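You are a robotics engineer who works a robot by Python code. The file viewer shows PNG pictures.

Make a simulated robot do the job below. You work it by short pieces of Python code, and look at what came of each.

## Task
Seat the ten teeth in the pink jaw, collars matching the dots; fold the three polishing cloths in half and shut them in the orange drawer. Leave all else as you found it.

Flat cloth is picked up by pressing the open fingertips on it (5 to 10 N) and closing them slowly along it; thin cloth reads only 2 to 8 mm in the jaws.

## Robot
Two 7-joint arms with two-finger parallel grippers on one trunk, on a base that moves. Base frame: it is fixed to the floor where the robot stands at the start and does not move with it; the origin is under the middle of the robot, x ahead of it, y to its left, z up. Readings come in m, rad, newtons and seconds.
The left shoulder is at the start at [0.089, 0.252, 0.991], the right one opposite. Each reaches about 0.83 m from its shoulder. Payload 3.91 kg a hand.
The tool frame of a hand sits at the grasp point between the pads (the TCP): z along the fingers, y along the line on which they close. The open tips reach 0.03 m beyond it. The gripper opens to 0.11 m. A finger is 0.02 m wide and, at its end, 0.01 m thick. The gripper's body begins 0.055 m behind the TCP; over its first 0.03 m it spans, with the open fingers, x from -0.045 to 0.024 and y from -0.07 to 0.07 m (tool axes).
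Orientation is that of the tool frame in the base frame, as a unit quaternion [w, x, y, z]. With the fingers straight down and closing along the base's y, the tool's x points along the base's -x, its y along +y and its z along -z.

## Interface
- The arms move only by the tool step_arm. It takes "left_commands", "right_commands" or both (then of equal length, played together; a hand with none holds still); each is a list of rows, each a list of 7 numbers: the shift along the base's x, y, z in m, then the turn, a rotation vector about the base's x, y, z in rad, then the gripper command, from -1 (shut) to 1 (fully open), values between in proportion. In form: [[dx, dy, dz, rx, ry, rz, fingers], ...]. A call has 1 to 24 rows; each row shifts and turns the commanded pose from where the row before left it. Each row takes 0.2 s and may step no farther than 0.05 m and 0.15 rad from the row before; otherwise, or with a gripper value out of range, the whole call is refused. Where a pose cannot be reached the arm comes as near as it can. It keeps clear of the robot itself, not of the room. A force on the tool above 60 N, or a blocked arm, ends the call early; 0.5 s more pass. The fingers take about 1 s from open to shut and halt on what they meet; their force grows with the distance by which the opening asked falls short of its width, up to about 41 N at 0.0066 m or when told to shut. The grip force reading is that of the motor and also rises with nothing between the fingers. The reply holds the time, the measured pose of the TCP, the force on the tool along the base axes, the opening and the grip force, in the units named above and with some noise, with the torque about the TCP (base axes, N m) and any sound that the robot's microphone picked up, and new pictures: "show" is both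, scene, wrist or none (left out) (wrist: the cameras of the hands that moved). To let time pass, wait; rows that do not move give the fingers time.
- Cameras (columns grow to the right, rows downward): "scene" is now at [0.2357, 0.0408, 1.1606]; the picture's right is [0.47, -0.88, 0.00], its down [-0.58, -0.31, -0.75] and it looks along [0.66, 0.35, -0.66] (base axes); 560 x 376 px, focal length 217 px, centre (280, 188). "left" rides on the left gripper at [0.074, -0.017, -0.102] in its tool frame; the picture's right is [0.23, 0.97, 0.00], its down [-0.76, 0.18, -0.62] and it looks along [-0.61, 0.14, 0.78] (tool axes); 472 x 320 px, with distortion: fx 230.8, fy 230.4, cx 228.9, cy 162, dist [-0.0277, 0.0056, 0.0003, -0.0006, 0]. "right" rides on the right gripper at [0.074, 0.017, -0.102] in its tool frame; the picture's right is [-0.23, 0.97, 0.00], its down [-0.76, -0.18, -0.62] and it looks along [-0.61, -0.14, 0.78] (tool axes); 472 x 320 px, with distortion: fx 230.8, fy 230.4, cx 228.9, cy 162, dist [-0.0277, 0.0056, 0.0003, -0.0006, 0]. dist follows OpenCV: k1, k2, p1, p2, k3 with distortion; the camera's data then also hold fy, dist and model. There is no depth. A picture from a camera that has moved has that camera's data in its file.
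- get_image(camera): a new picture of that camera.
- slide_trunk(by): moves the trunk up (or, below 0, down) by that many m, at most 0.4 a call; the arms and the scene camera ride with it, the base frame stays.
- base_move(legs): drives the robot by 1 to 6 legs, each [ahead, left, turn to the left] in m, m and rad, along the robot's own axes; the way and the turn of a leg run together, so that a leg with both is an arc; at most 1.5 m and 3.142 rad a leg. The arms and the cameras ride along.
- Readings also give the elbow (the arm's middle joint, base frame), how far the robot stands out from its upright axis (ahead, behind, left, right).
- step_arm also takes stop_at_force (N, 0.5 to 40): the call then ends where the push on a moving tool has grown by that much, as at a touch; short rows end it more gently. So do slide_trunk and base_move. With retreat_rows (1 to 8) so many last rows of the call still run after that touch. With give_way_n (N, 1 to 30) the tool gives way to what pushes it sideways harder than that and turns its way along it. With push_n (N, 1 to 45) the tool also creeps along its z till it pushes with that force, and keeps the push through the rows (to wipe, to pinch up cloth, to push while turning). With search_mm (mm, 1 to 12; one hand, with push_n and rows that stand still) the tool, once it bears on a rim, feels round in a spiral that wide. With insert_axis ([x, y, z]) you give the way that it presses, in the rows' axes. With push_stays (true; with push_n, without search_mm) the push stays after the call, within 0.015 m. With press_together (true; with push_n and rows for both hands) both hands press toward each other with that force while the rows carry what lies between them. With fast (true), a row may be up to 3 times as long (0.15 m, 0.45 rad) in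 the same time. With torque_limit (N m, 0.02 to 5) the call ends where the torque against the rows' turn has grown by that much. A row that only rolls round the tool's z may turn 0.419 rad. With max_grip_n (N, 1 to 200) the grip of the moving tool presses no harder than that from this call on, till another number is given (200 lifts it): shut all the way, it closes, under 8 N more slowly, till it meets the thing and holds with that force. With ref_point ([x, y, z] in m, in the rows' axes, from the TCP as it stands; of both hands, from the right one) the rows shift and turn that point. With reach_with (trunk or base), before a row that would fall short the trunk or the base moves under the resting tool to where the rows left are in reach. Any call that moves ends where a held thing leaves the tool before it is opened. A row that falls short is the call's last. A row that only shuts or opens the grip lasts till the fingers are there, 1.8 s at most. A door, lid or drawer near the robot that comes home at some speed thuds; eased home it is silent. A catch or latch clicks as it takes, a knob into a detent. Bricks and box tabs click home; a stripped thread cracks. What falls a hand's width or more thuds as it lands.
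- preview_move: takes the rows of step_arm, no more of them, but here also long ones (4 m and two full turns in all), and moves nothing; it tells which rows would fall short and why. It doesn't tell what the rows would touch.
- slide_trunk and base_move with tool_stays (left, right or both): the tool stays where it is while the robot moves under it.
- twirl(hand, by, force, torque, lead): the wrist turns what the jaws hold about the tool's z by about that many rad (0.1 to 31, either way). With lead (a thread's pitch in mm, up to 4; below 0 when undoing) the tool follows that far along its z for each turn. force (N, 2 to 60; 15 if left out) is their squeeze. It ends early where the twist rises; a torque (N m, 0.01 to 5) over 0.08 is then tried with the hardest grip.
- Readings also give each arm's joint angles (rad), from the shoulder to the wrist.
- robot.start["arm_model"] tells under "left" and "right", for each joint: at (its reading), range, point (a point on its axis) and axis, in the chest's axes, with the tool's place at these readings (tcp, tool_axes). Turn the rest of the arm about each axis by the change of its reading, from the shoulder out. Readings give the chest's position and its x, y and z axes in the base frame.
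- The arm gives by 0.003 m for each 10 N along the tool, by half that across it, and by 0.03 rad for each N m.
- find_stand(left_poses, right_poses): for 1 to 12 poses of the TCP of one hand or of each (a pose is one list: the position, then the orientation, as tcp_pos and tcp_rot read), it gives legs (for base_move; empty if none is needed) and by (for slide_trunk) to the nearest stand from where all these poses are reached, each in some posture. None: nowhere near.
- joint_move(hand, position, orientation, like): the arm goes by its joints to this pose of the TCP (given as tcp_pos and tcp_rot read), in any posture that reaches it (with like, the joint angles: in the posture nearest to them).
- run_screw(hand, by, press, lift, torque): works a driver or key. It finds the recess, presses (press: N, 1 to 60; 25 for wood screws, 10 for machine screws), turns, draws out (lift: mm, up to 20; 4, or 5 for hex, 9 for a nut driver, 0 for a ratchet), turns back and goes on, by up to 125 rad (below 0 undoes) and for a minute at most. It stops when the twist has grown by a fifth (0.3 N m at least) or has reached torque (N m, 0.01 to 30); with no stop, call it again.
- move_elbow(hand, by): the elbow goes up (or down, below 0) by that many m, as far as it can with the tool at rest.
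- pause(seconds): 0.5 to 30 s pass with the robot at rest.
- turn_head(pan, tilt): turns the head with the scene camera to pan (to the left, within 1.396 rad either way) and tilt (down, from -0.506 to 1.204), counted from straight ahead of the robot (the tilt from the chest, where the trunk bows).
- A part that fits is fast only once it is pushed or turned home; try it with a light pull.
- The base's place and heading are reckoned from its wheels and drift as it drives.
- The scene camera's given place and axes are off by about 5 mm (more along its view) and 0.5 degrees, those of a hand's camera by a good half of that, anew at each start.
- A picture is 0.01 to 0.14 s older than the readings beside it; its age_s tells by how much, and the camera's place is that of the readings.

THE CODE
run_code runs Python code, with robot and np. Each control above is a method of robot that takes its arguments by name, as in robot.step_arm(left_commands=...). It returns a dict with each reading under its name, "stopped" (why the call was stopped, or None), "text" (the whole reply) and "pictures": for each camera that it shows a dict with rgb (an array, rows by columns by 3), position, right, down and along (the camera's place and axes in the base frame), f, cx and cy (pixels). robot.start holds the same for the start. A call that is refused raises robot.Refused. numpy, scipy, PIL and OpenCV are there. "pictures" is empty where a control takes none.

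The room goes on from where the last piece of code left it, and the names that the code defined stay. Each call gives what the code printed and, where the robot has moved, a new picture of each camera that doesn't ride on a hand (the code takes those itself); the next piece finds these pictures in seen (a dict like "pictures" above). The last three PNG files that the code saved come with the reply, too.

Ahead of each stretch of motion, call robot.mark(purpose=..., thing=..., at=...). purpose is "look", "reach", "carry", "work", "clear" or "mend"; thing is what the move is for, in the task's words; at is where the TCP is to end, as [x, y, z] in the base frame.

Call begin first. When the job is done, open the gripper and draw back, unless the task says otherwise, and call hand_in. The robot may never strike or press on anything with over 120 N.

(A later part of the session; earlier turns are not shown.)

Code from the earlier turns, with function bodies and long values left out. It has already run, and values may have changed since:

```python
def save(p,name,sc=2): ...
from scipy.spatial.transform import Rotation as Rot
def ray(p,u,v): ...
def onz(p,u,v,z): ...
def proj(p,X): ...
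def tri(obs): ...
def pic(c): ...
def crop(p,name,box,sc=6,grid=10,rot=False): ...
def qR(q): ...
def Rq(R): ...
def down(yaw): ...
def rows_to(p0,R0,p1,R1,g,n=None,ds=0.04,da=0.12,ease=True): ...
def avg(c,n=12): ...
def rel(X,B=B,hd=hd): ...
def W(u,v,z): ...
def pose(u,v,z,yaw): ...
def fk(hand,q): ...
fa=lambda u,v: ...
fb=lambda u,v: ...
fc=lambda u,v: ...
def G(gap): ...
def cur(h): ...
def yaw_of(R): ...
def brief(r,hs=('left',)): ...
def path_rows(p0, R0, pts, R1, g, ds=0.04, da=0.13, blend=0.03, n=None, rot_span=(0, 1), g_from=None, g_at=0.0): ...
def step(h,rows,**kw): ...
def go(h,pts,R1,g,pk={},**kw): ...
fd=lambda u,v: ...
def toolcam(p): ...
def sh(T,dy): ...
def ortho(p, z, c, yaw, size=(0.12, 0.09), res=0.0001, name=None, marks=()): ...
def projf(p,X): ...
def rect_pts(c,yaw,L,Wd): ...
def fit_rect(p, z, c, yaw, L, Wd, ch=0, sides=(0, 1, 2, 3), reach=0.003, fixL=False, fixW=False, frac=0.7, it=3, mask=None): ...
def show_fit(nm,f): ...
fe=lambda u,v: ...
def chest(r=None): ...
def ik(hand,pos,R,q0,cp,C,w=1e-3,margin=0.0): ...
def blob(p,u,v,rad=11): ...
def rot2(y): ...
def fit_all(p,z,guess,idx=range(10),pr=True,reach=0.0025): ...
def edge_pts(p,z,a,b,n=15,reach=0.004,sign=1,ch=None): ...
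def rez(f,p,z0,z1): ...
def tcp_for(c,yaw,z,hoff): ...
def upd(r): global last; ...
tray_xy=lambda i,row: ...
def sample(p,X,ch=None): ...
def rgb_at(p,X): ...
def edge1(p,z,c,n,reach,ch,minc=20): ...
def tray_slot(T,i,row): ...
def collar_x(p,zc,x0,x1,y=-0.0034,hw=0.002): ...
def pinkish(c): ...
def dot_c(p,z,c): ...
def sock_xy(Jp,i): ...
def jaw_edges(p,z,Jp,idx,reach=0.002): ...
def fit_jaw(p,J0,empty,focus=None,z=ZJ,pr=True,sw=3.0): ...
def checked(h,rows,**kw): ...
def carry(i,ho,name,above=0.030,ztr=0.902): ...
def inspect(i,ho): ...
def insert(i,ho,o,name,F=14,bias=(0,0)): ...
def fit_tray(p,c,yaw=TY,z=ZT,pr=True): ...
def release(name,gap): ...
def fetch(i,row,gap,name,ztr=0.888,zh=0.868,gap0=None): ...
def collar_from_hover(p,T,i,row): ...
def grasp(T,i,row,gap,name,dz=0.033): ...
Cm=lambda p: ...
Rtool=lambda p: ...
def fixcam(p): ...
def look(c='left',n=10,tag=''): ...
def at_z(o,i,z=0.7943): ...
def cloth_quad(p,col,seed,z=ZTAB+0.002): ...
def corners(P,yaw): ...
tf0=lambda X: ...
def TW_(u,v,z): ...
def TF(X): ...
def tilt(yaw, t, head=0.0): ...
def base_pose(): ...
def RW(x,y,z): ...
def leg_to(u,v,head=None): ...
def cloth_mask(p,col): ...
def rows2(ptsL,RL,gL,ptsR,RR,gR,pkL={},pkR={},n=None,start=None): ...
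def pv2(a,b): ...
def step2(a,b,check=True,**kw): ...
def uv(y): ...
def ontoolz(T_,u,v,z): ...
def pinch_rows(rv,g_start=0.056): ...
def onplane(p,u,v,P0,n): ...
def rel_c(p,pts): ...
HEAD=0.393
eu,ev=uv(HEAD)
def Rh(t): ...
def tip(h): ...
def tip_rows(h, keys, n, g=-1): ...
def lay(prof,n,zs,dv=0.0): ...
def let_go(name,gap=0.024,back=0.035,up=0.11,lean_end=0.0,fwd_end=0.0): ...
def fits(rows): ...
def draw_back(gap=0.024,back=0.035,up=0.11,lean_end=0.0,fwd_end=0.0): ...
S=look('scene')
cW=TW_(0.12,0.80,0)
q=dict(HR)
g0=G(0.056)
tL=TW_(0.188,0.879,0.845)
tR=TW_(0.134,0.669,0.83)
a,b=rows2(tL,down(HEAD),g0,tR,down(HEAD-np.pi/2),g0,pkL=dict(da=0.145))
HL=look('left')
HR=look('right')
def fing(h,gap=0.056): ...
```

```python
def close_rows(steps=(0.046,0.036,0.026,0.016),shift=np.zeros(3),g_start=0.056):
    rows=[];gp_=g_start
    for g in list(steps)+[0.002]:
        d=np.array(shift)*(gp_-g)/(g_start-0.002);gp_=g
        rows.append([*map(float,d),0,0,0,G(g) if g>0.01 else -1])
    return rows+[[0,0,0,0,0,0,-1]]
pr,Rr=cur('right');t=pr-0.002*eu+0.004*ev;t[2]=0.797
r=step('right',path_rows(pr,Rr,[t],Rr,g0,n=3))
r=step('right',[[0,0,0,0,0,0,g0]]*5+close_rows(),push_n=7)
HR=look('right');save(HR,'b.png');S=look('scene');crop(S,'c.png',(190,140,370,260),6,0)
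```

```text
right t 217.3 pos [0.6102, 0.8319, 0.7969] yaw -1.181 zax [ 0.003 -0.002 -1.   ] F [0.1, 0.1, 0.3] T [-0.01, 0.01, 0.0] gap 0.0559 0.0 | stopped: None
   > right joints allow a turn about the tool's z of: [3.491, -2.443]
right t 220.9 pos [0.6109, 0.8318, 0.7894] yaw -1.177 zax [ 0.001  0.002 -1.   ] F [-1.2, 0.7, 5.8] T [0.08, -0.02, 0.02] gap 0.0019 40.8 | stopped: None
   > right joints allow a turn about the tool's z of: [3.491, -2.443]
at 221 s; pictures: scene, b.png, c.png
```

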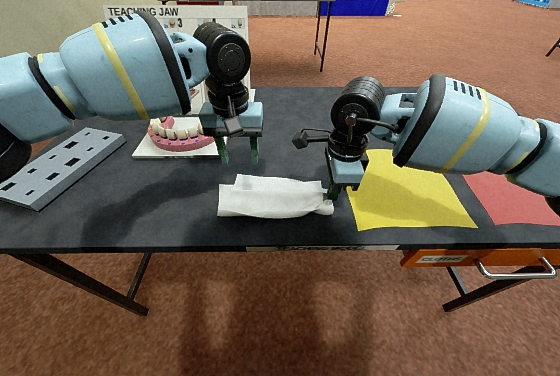

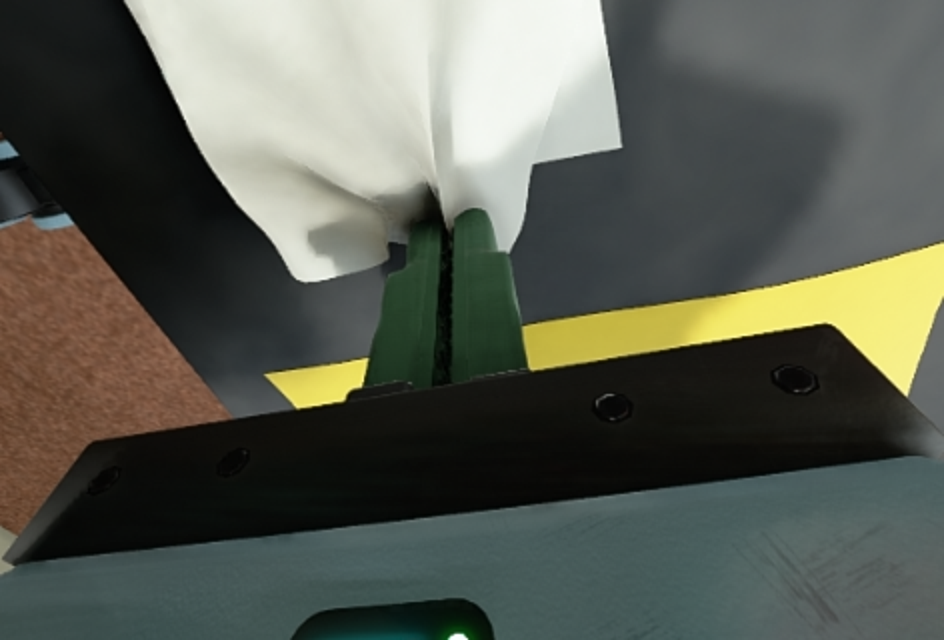

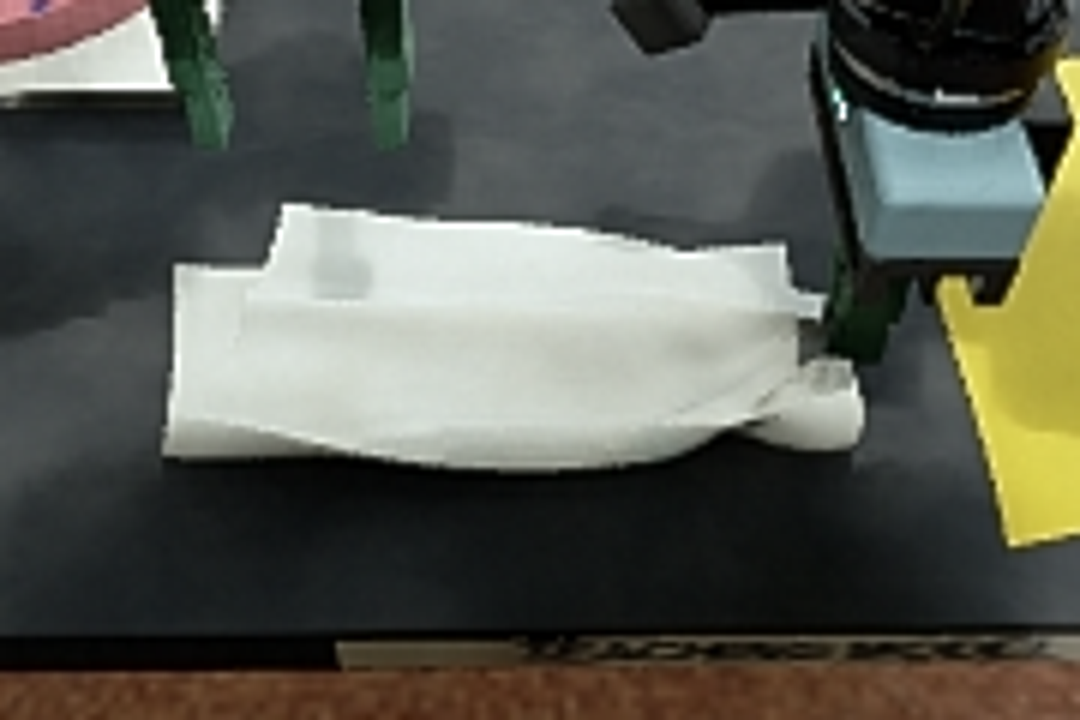

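```python
HL=look('left');_=ortho(HL,0.762,tL,HEAD,(0.2,0.2),0.00025,'a.png',marks=fing('left'))
q=dict(HL);q['rgb']=np.clip((HL['f32']-150)*2.6,0,255).astype(np.uint8);save(q,'b.png')
print(TF(cur('left')[0]),TF(cur('right')[0]))
```

```text
[0.1879 0.879  0.8447] [0.1328 0.6736 0.7894]
at 221 s; pictures: a.png, b.png
```

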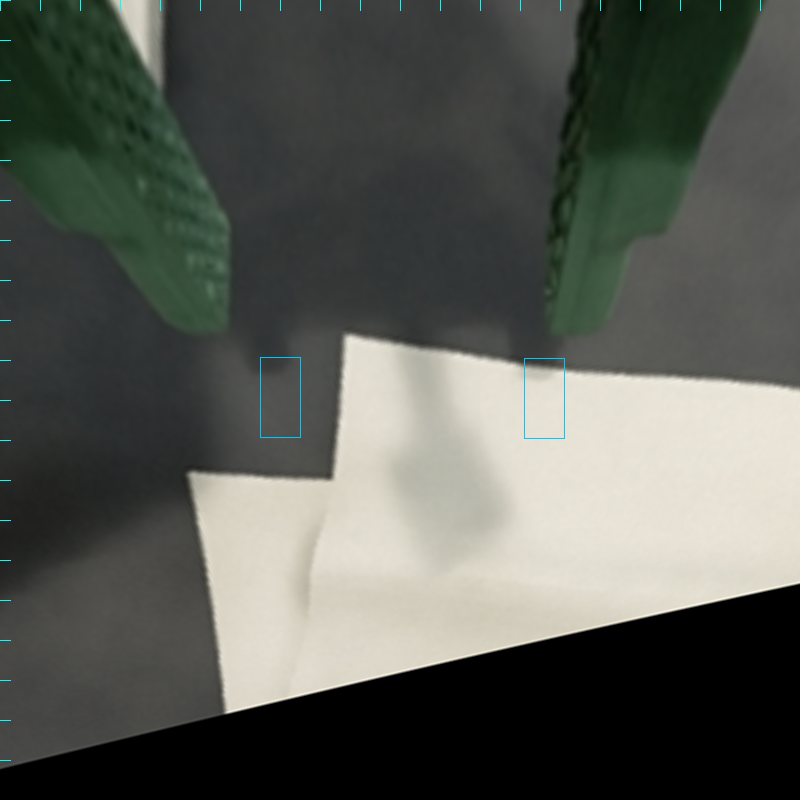

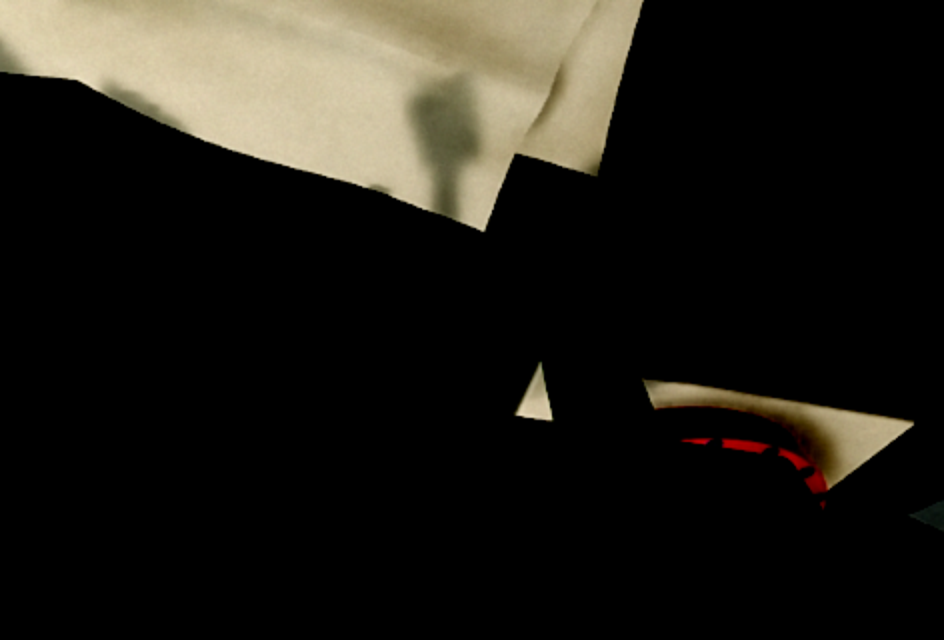

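```python
pl,Rl=cur('left');pr,Rr=cur('right')
Rr2=Rot.from_rotvec(0.4*eu)*Rr;tr=tip('right')+[0,0,0.018]+0.003*ev-Rr2.apply([0,0,0.03])
tl=TW_(0.1905,0.8635,0.799)
a,b=rows2([np.r_[tl[:2],0.82],tl],Rl,g0,[pr+[0,0,0.012],tr],Rr2,-1,n=6,pkR=dict(rot_span=(0.15,1),blend=0.008),pkL=dict(blend=0.01))
r=step2(a,b)
rows=[[0,0,0,0,0,0,g0]]*5+close_rows(shift=-0.012*ev)
print(robot.preview_move(left_commands=[[0,0,-0.01,0,0,0,g0]]+rows)['text'])
r=step('left',rows,push_n=7)
HL=look('left');save(HL,'a.png');S=look('scene');crop(S,'c.png',(190,140,370,260),6,0)
```

```text
left t 222.7 pos [0.5917, 1.0294, 0.7992] yaw 0.389 zax [-0.004 -0.001 -1.   ] F [-0.1, -0.1, 0.4] T [0.01, -0.01, 0.0] gap 0.0559 0.2 | stopped: None
right t 222.7 pos [0.6138, 0.8233, 0.8022] yaw -1.177 zax [-0.15   0.362 -0.92 ] F [-0.6, 0.0, -0.1] T [0.02, -0.05, -0.05] gap 0.0019 41.4 | stopped: None
   > left joints allow a turn about the tool's z of: [3.84, -2.094]
   > right joints allow a turn about the tool's z of: [3.491, -2.269]
every row is in reach
left t 225.3 pos [0.5964, 1.0189, 0.7899] yaw 0.389 zax [-0.003 -0.005 -1.   ] F [-0.5, 1.2, 6.7] T [0.04, 0.1, 0.0] gap 0.0027 4.1 | stopped: None
   > left joints allow a turn about the tool's z of: [3.84, -2.094]
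at 225 s; pictures: scene, a.png, c.png
```

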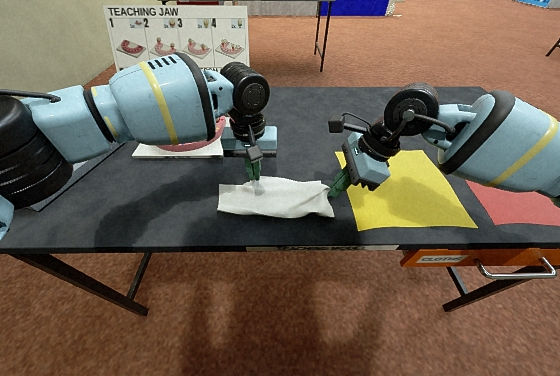

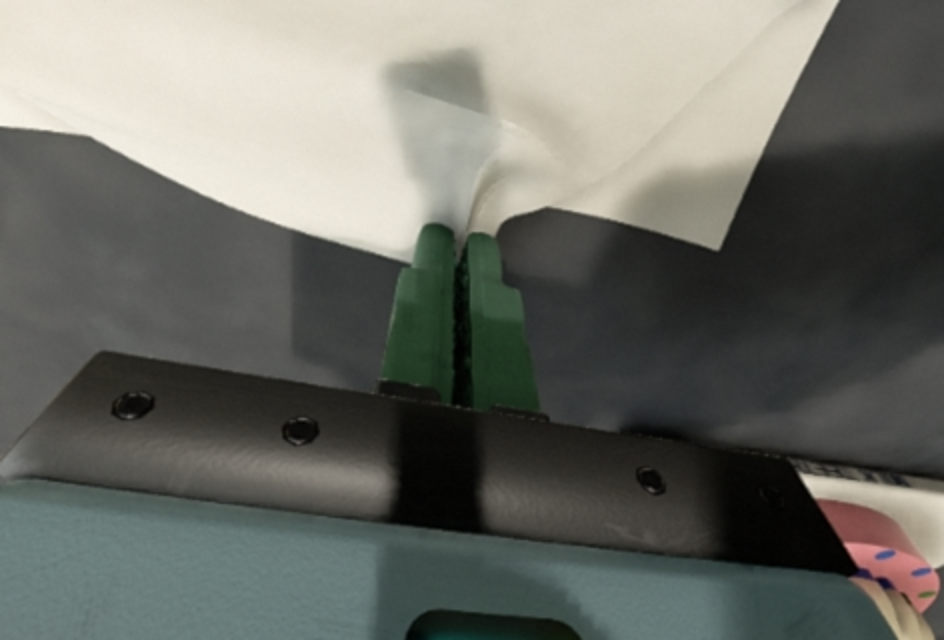

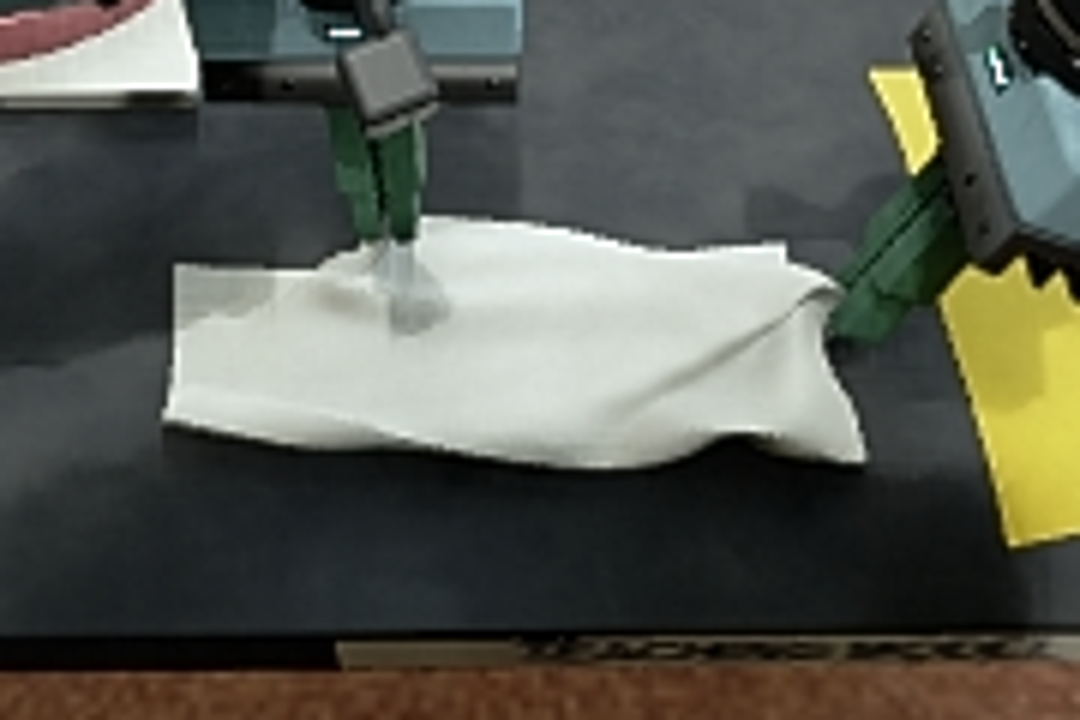

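```python
r=step('left',[[0,0,0,0,0,0,-1]]*2)
```

```text
left t 225.8 pos [0.5964, 1.0189, 0.7899] yaw 0.389 zax [-0.003 -0.005 -1.   ] F [-0.3, 1.0, 6.5] T [0.03, 0.09, 0.0] gap 0.0027 4.3 | stopped: None
   > left joints allow a turn about the tool's z of: [3.84, -2.094]
at 226 s; pictures: scene
```

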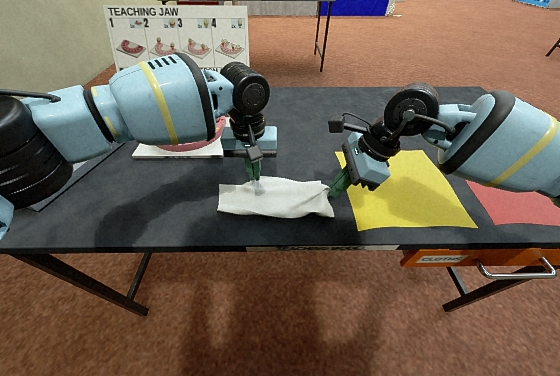

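```python
robot.mark(purpose='mend',thing='white polishing cloth',at=list(map(float,cur('left')[0]+[0,0,0.06])))
upL=[[0,0,d,0,0,0,-1] for d in (0.007,0.012,0.018,0.018,0.01)]
upR=[[*map(float,0.006*eu[:2]),d,0,0,0,-1] for d in (0.002,0.006,0.012,0.014,0.008)]
r=step2(upL,upR)
HL=look('left');save(HL,'a.png');HR=look('right');save(HR,'b.png');S=look('scene');crop(S,'c.png',(190,120,370,240),6,0)
```

```text
left t 227.2 pos [0.5965, 1.0185, 0.8519] yaw 0.389 zax [-0.006 -0.003 -1.   ] F [0.1, -0.3, 0.2] T [0.07, 0.04, 0.0] gap 0.0019 40.9 | stopped: None
right t 227.2 pos [0.6418, 0.8346, 0.8435] yaw -1.180 zax [-0.15   0.36  -0.921] F [-0.1, 0.1, -0.1] T [0.0, -0.01, -0.03] gap 0.0019 40.6 | stopped: None
   > left joints allow a turn about the tool's z of: [3.84, -2.094]
   > right joints allow a turn about the tool's z of: [3.665, -2.269]
at 227 s; pictures: scene, a.png, b.png, c.png
```

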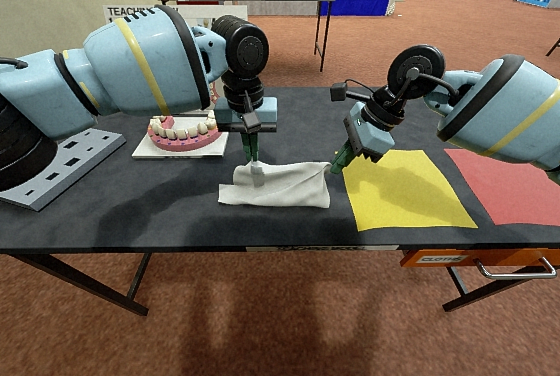

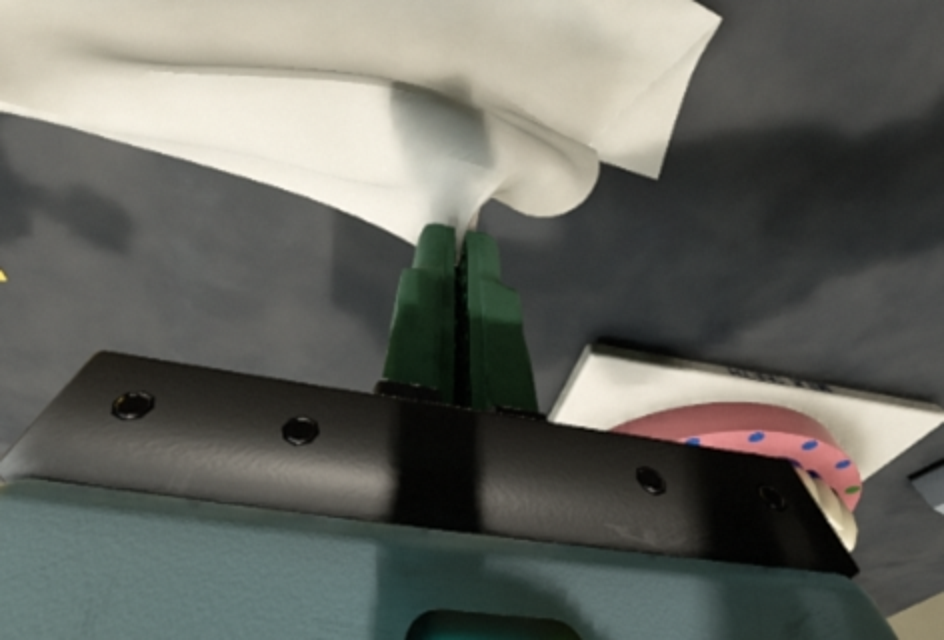

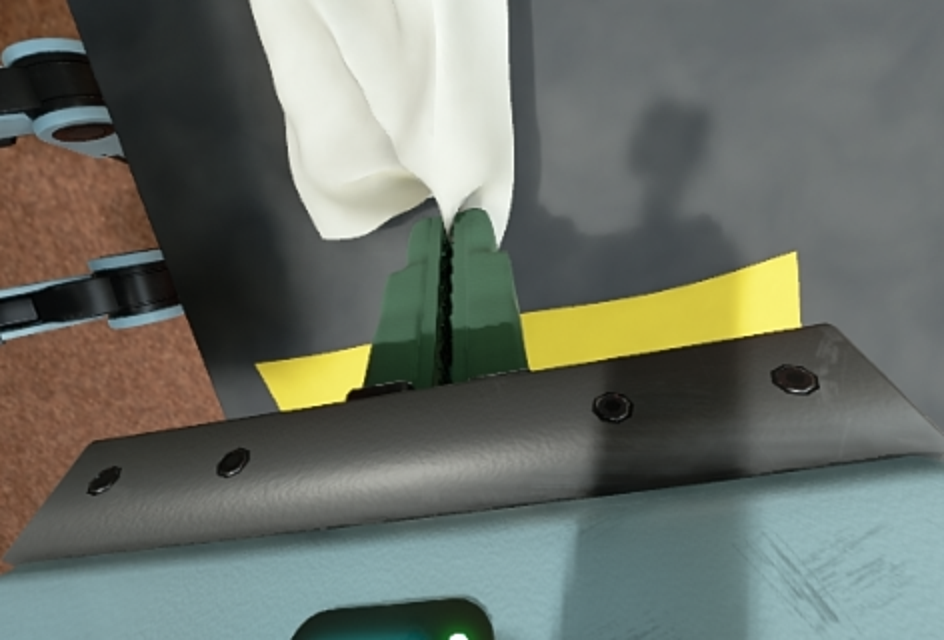

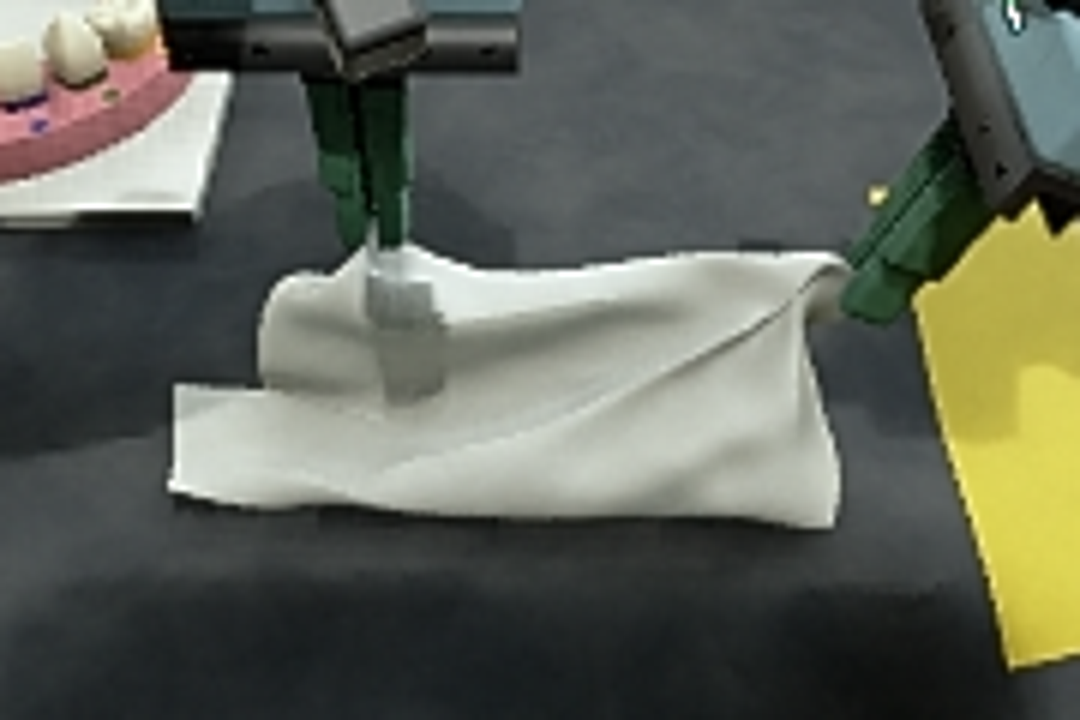

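```python
def tips2(keysL,RL,keysR,RR,g=-1,ds=0.035):
    # fingertip paths with an even turn to the last orientation
    from scipy.interpolate import PchipInterpolator
    for n in range(3,60):
        out=[]
        for h,keys,R1 in(('left',keysL,RL),('right',keysR,RR)):
            p0,R0=cur(h);K=np.array([tip(h)]+list(keys));s=np.r_[0,np.cumsum(np.linalg.norm(np.diff(K,axis=0),axis=1)+1e-6)];f=PchipInterpolator(s,K)
            w=np.ones(n);w[0]=.5;w[-1]=.5;fr=np.cumsum(w)/w.sum();rv=(R1*R0.inv()).as_rotvec();pp,RR_=p0,R0;rows=[]
            for x in fr:
                R=Rot.from_rotvec(rv*x)*R0;p=f(x*s[-1])-R.apply([0,0,0.03]);rows.append([*map(float,p-pp),*map(float,(R*RR_.inv()).as_rotvec()),g]);pp,RR_=p,R
            out.append(rows)
        if fits(out[0]) and fits(out[1]) and max(np.linalg.norm(x[:3]) for x in out[0]+out[1])<ds: return out
lean=lambda t:Rot.from_rotvec(-t*ev)
RL1=lean(0.4)*down(HEAD);RR1=lean(0.4)*Rot.from_rotvec(0.25*eu)*down(HEAD-np.pi/2)
print(TF(tip('left')),TF(tip('right')))
a,b=tips2([TW_(0.19,0.858,0.93),TW_(0.20,0.868,1.0),TW_(0.245,0.872,1.02)],RL1,[TW_(0.18,0.678,0.92),TW_(0.2,0.682,0.99),TW_(0.245,0.685,1.008)],RR1)
r=step2(a,b)
HL=look('left');save(HL,'a.png');HR=look('right');save(HR,'b.png');S=look('scene');crop(S,'c.png',(180,50,380,200),5,0)
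```

```text
[0.1912 0.8514 0.8219] [0.1624 0.676  0.8159]
left t 229.6 pos [0.6279, 1.0535, 1.0473] yaw 0.399 zax [ 0.358  0.148 -0.922] F [0.4, -1.0, 0.3] T [0.05, 0.03, 0.02] gap 0.0019 40.4 | stopped: None
right t 229.6 pos [0.7024, 0.8751, 1.0354] yaw -1.080 zax [ 0.258  0.378 -0.889] F [0.6, 0.6, -0.2] T [0.0, 0.14, 0.04] gap 0.0019 41.7 | stopped: None
   > left joints allow a turn about the tool's z of: [3.84, -2.094]
   > right joints allow a turn about the tool's z of: [3.665, -2.269]
at 233 s; pictures: scene, a.png, b.png, c.png
```

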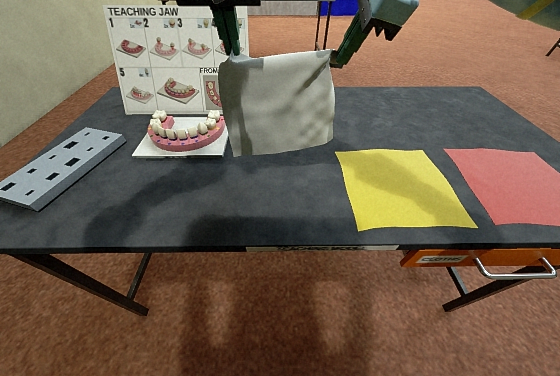

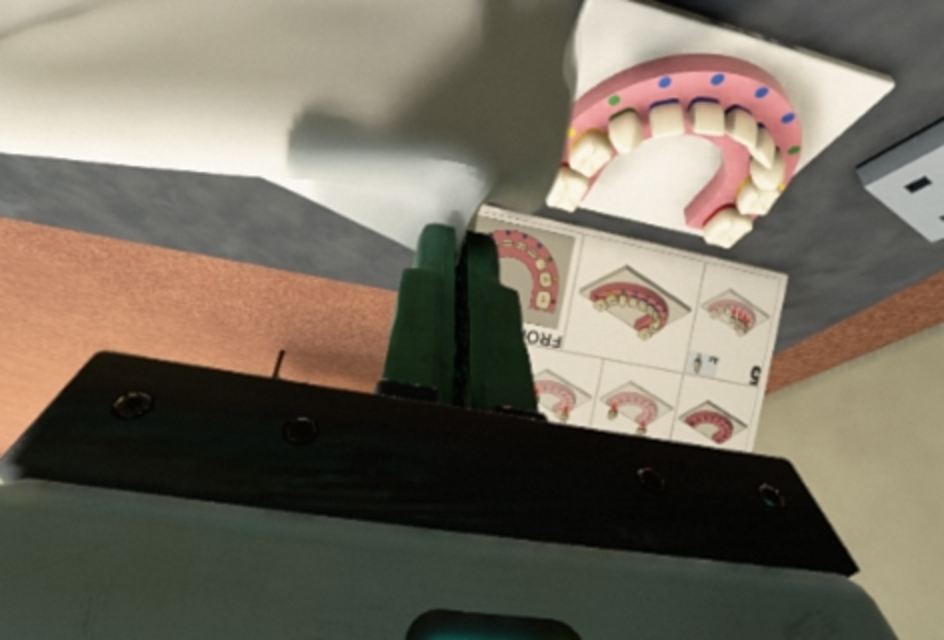

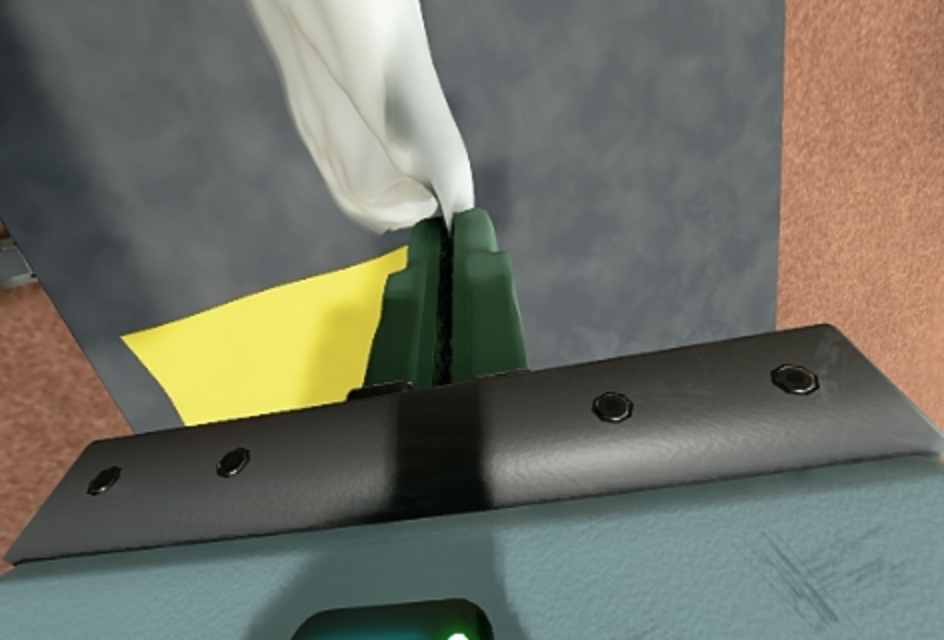

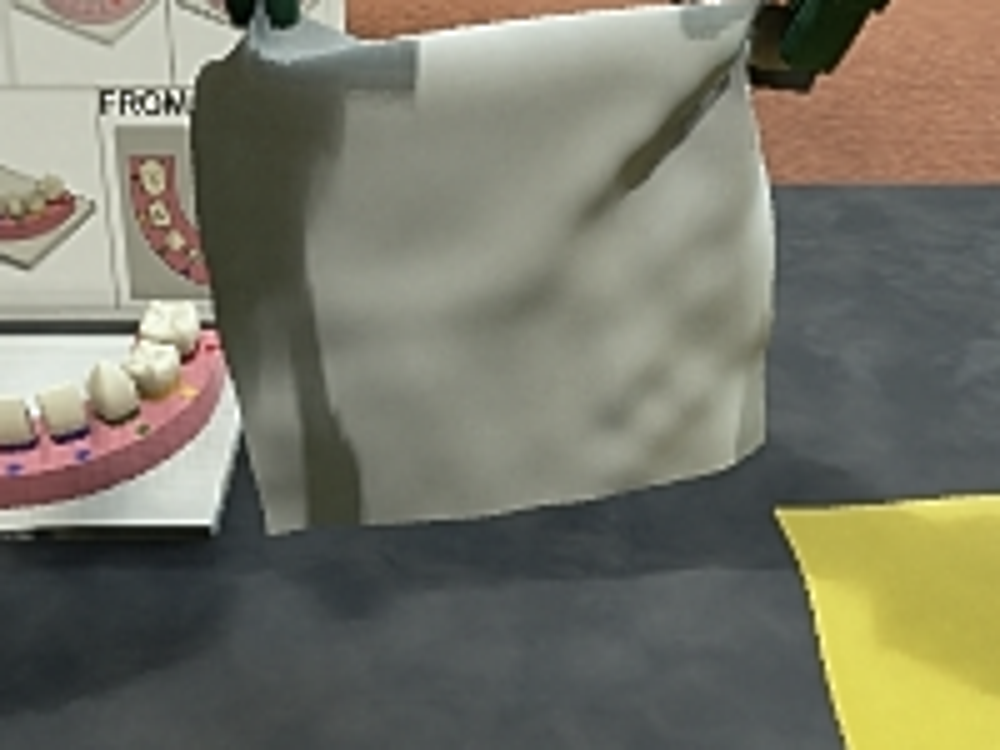

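```python
P0=tip('left')+0.005*eu
lc=TF(onplane(S,180+268/5-.5,50+535/5-.5,P0,eu));rc=TF(onplane(S,180+765/5-.5,50+443/5-.5,P0,eu));print(lc,rc,TF(tip('left')),TF(tip('right')))
LL=TF(tip('left'))[2]-lc[2];LR=TF(tip('right'))[2]-rc[2];print(LL,LR)
dl=float(np.clip(LL-LR,0,0.045))
kL=[TW_(0.25,0.878,0.762+LL),TW_(0.215,0.88,0.762+LL-0.04),TW_(0.12,0.88,0.762+0.105),TW_(0.06,0.88,0.762+0.045),TW_(0.022,0.88,0.762+0.016)]
kR=[TW_(0.25,0.692,0.762+LR),TW_(0.215,0.693,0.762+LR-0.04),TW_(0.135,0.693,0.762+0.09),TW_(0.082,0.694,0.762+0.04),TW_(0.022+dl,0.695,0.762+0.018)]
RL2=lean(0.5)*down(HEAD);RR2=lean(0.5)*Rot.from_rotvec(0.25*eu)*down(HEAD-np.pi/2)
a,b=tips2(kL,RL2,kR,RR2,ds=0.025);print(len(a),pv2(a,b))
```

```text
[0.2505 0.9114 0.7834] [0.25   0.6634 0.8415] [0.2454 0.8716 1.0196] [0.2454 0.6858 1.0087]
0.23619753823549838 0.16725973423054463
16 every row is in reach
at 233 s; pictures: scene
```

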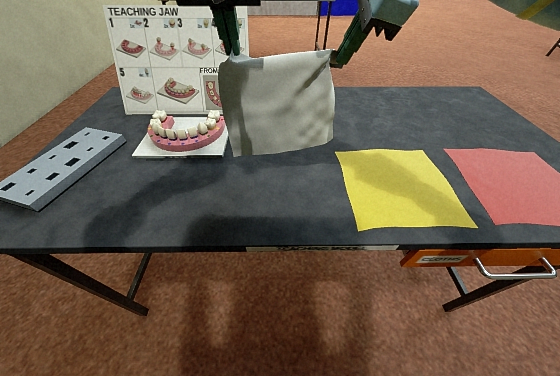

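```python
LR=0.19
kR=[TW_(0.25,0.692,0.762+LR),TW_(0.218,0.693,0.762+LR-0.036),TW_(0.14,0.693,0.762+0.085),TW_(0.092,0.694,0.762+0.04),TW_(0.06,0.695,0.762+0.018)]
a,b=tips2(kL,RL2,kR,RR2,ds=0.025)
robot.mark(purpose='mend',thing='white polishing cloth',at=list(kL[-1]+[0,0,0.026]))
r=step2(a,b)
HL=look('left');save(HL,'a.png');HR=look('right');save(HR,'b.png');S=look('scene');crop(S,'c.png',(190,140,370,260),6,0)
```

```text
left t 236.4 pos [0.4156, 0.9737, 0.8043] yaw 0.399 zax [ 0.446  0.18  -0.877] F [1.7, -1.8, 0.7] T [-0.04, 0.04, 0.03] gap 0.0019 41.4 | stopped: None
right t 236.4 pos [0.5245, 0.8106, 0.8051] yaw -1.060 zax [ 0.334  0.404 -0.852] F [0.0, 1.2, 0.0] T [0.05, 0.22, 0.11] gap 0.0019 41.0 | stopped: None
   > left joints allow a turn about the tool's z of: [5.236, -1.396]
   > right joints allow a turn about the tool's z of: [3.665, -3.491]
at 236 s; pictures: scene, a.png, b.png, c.png
```

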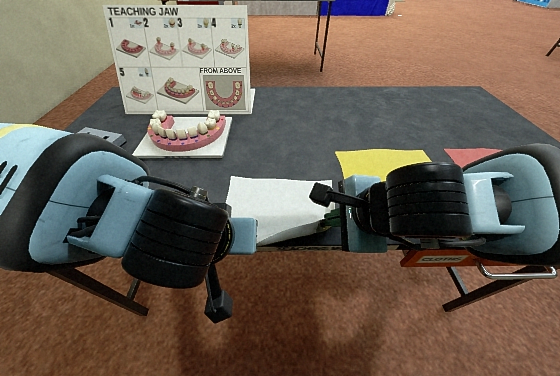

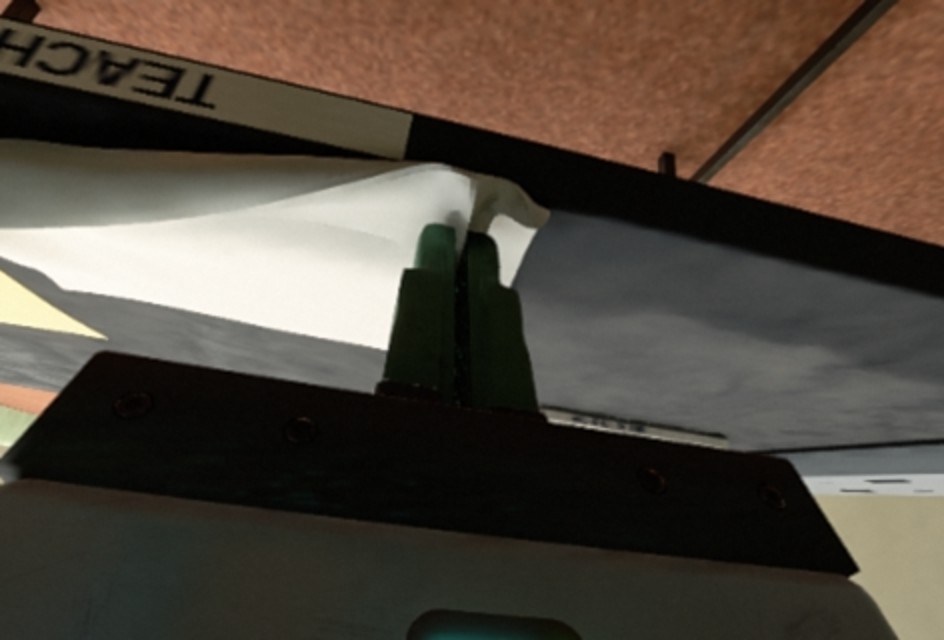

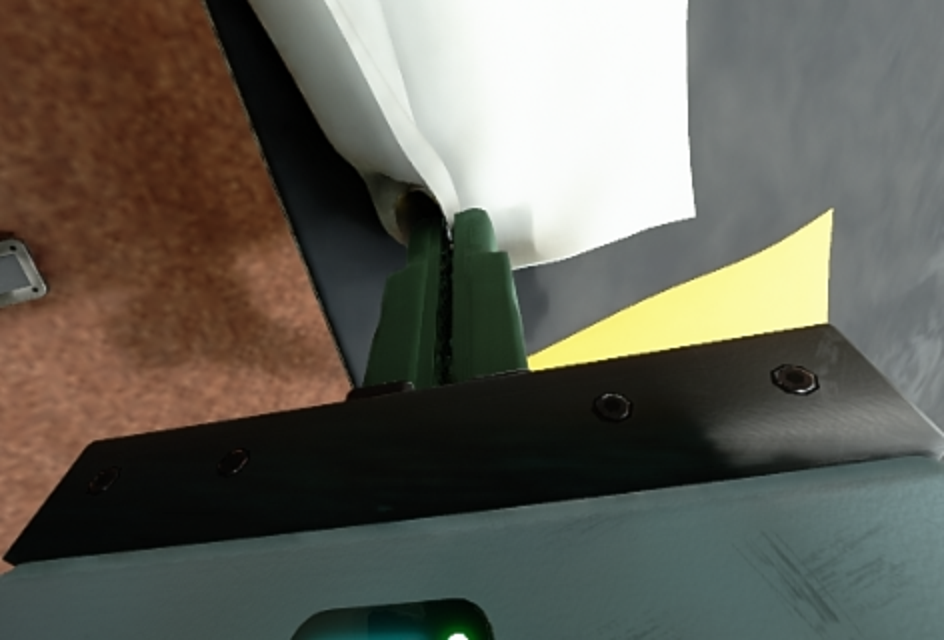

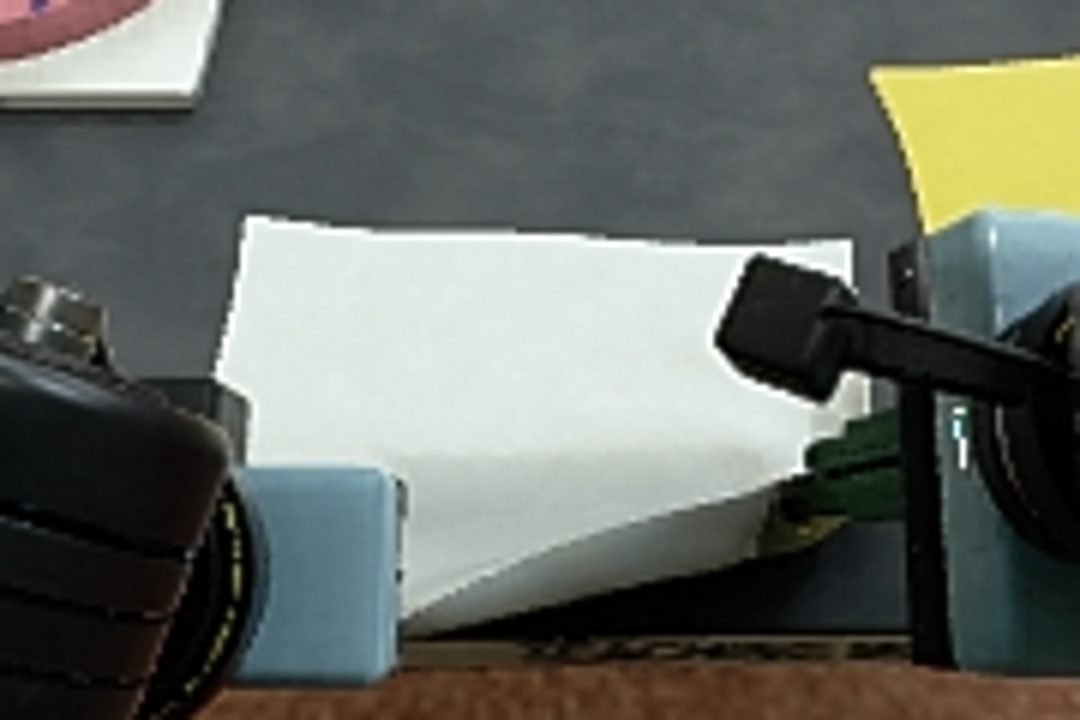

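```python
robot.mark(purpose='mend',thing='white polishing cloth',at=list(TW_(0.36,0.875,1.04)))
a,b=tips2([TW_(0.06,0.878,0.87),TW_(0.15,0.875,0.98),TW_(0.235,0.873,1.025)],RL1,[TW_(0.08,0.693,0.86),TW_(0.155,0.69,0.95),TW_(0.235,0.688,0.99)],RR1)
r=step2(a,b)
r=upd(robot.base_move(legs=[[0.125,0,0]]));brief(r,('left','right'));print(TF(tip('left')),TF(tip('right')),base_pose())
S=look('scene');save(S,'c.png');HR=look('right');save(HR,'b.png');HL=look('left');save(HL,'a.png')
```

```text
left t 239.4 pos [0.6175, 1.0507, 1.053] yaw 0.382 zax [ 0.364  0.148 -0.919] F [-0.1, -1.1, 0.2] T [0.06, -0.02, 0.02] gap 0.0019 41.2 | stopped: None
right t 239.4 pos [0.6921, 0.8735, 1.0171] yaw -1.071 zax [ 0.257  0.374 -0.891] F [0.1, 0.2, 0.1] T [0.04, 0.09, 0.04] gap 0.0019 41.0 | stopped: None
   > left joints allow a turn about the tool's z of: [3.84, -2.094]
   > right joints allow a turn about the tool's z of: [3.665, -2.269]
left t 241.3 pos [0.7321, 1.098, 1.0529] yaw 0.384 zax [ 0.364  0.149 -0.919] F [0.2, -1.6, 0.1] T [0.06, -0.02, 0.04] gap 0.0019 41.2 | stopped: None
right t 241.3 pos [0.8068, 0.9194, 1.0172] yaw -1.073 zax [ 0.25   0.374 -0.893] F [0.0, 0.3, -0.1] T [0.1, 0.09, 0.06] gap 0.0019 40.8 | stopped: None
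[0.3589 0.8725 1.0253] [0.3586 0.6865 0.9904] (array([0.1701, 0.7688]), np.float64(0.39292959770786434))
at 244 s; pictures: scene, c.png, b.png, a.png
```

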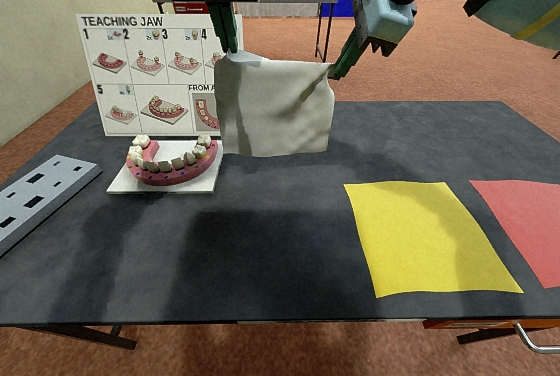

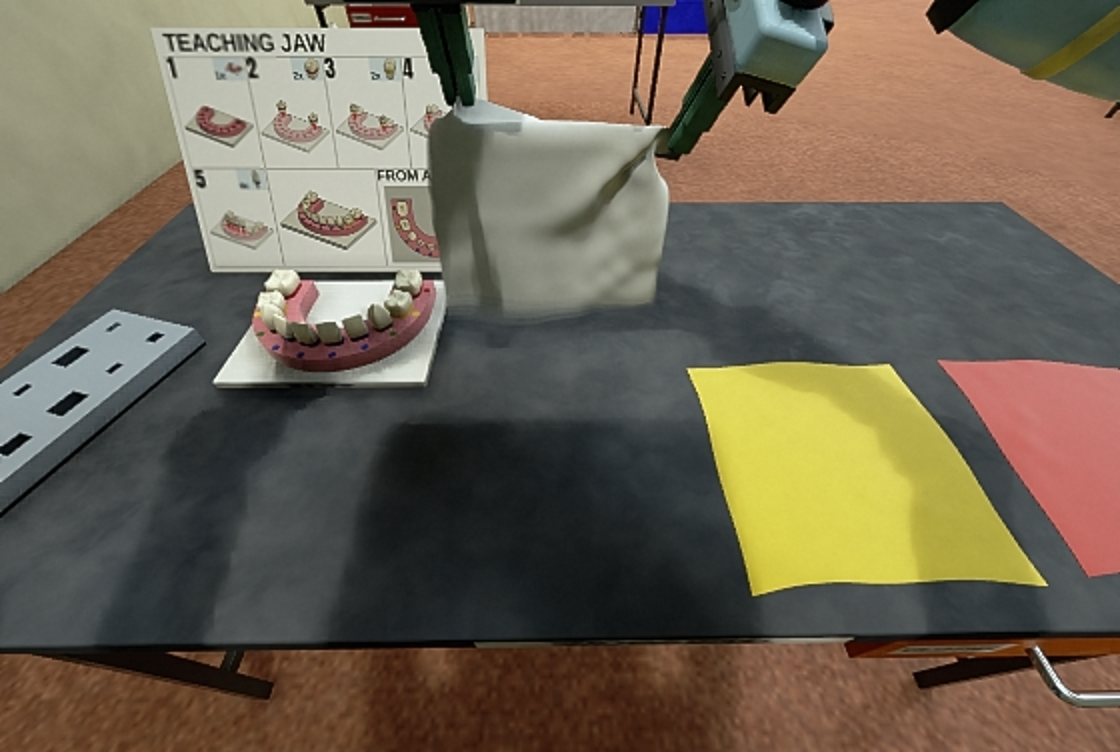

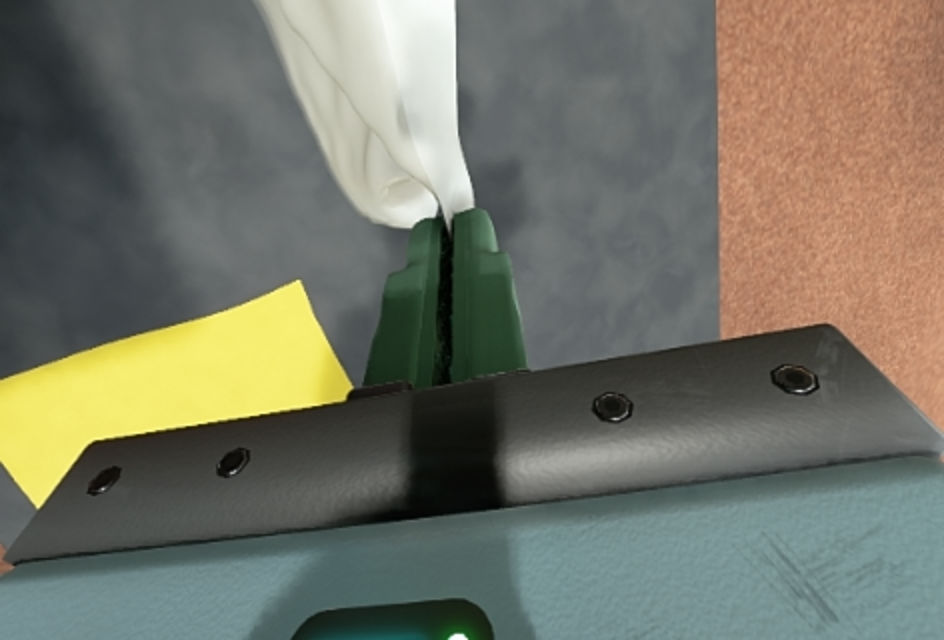

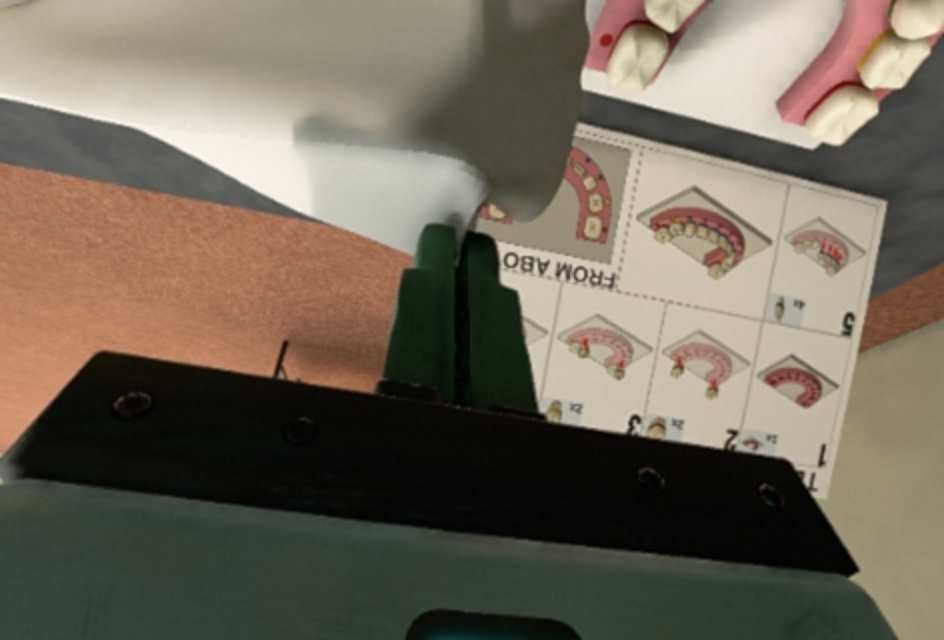

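```python
kL=[TW_(0.355,0.865,0.762+0.236),TW_(0.30,0.868,0.762+0.19),TW_(0.19,0.875,0.762+0.09),TW_(0.12,0.878,0.762+0.035),TW_(0.06,0.879,0.762+0.016)]
kR=[TW_(0.355,0.68,0.762+0.195),TW_(0.305,0.683,0.762+0.152),TW_(0.215,0.69,0.762+0.072),TW_(0.155,0.693,0.762+0.03),TW_(0.098,0.695,0.762+0.018)]
for ln in (0.4,0.3,0.2,0.1):
    RL2=lean(ln)*down(HEAD);RR2=lean(ln)*Rot.from_rotvec(0.25*eu)*down(HEAD-np.pi/2)
    a,b=tips2(kL,RL2,kR,RR2,ds=0.025);pv=pv2(a,b);print(ln,len(a),pv)
    if pv.startswith('every'): break
robot.mark(purpose='mend',thing='white polishing cloth',at=list(kL[-1]+[0,0,0.028]))
r=step2(a,b)
HL=look('left');save(HL,'a.png');HR=look('right');save(HR,'b.png');S=look('scene');save(S,'c.png')
```

```text
0.4 19 left hand would fall short: row 19 (row 19: joint 4 at its end (1 is at the shoulder); short by 0.013 m and 0.0 rad; the last pose is in reach with the trunk moved by 0.05 m; with reach_with the robot looks for a place from which the rows are in reach)
right hand would fall short: row 19 (row 19: joint 4 at its end (1 is at the shoulder); short by 0.007 m and 0.0 rad; the last pose is in reach with the trunk moved by 0.05 m; with reach_with the robot looks for a place from which the rows are in reach)
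0.3 19 every row is in reach
left t 248.2 pos [0.4569, 0.9896, 0.8066] yaw 0.393 zax [ 0.275  0.109 -0.955] F [1.5, -1.1, 0.5] T [-0.06, 0.01, 0.01] gap 0.0019 41.2 | stopped: None
right t 248.2 pos [0.5656, 0.8278, 0.8072] yaw -1.098 zax [ 0.172  0.342 -0.924] F [-0.5, 0.9, -0.3] T [0.12, 0.07, 0.05] gap 0.0019 40.8 | stopped: None
   > left joints allow a turn about the tool's z of: [5.061, -1.047]
   > right joints allow a turn about the tool's z of: [3.142, -3.491]
at 248 s; pictures: scene, a.png, b.png, c.png
```

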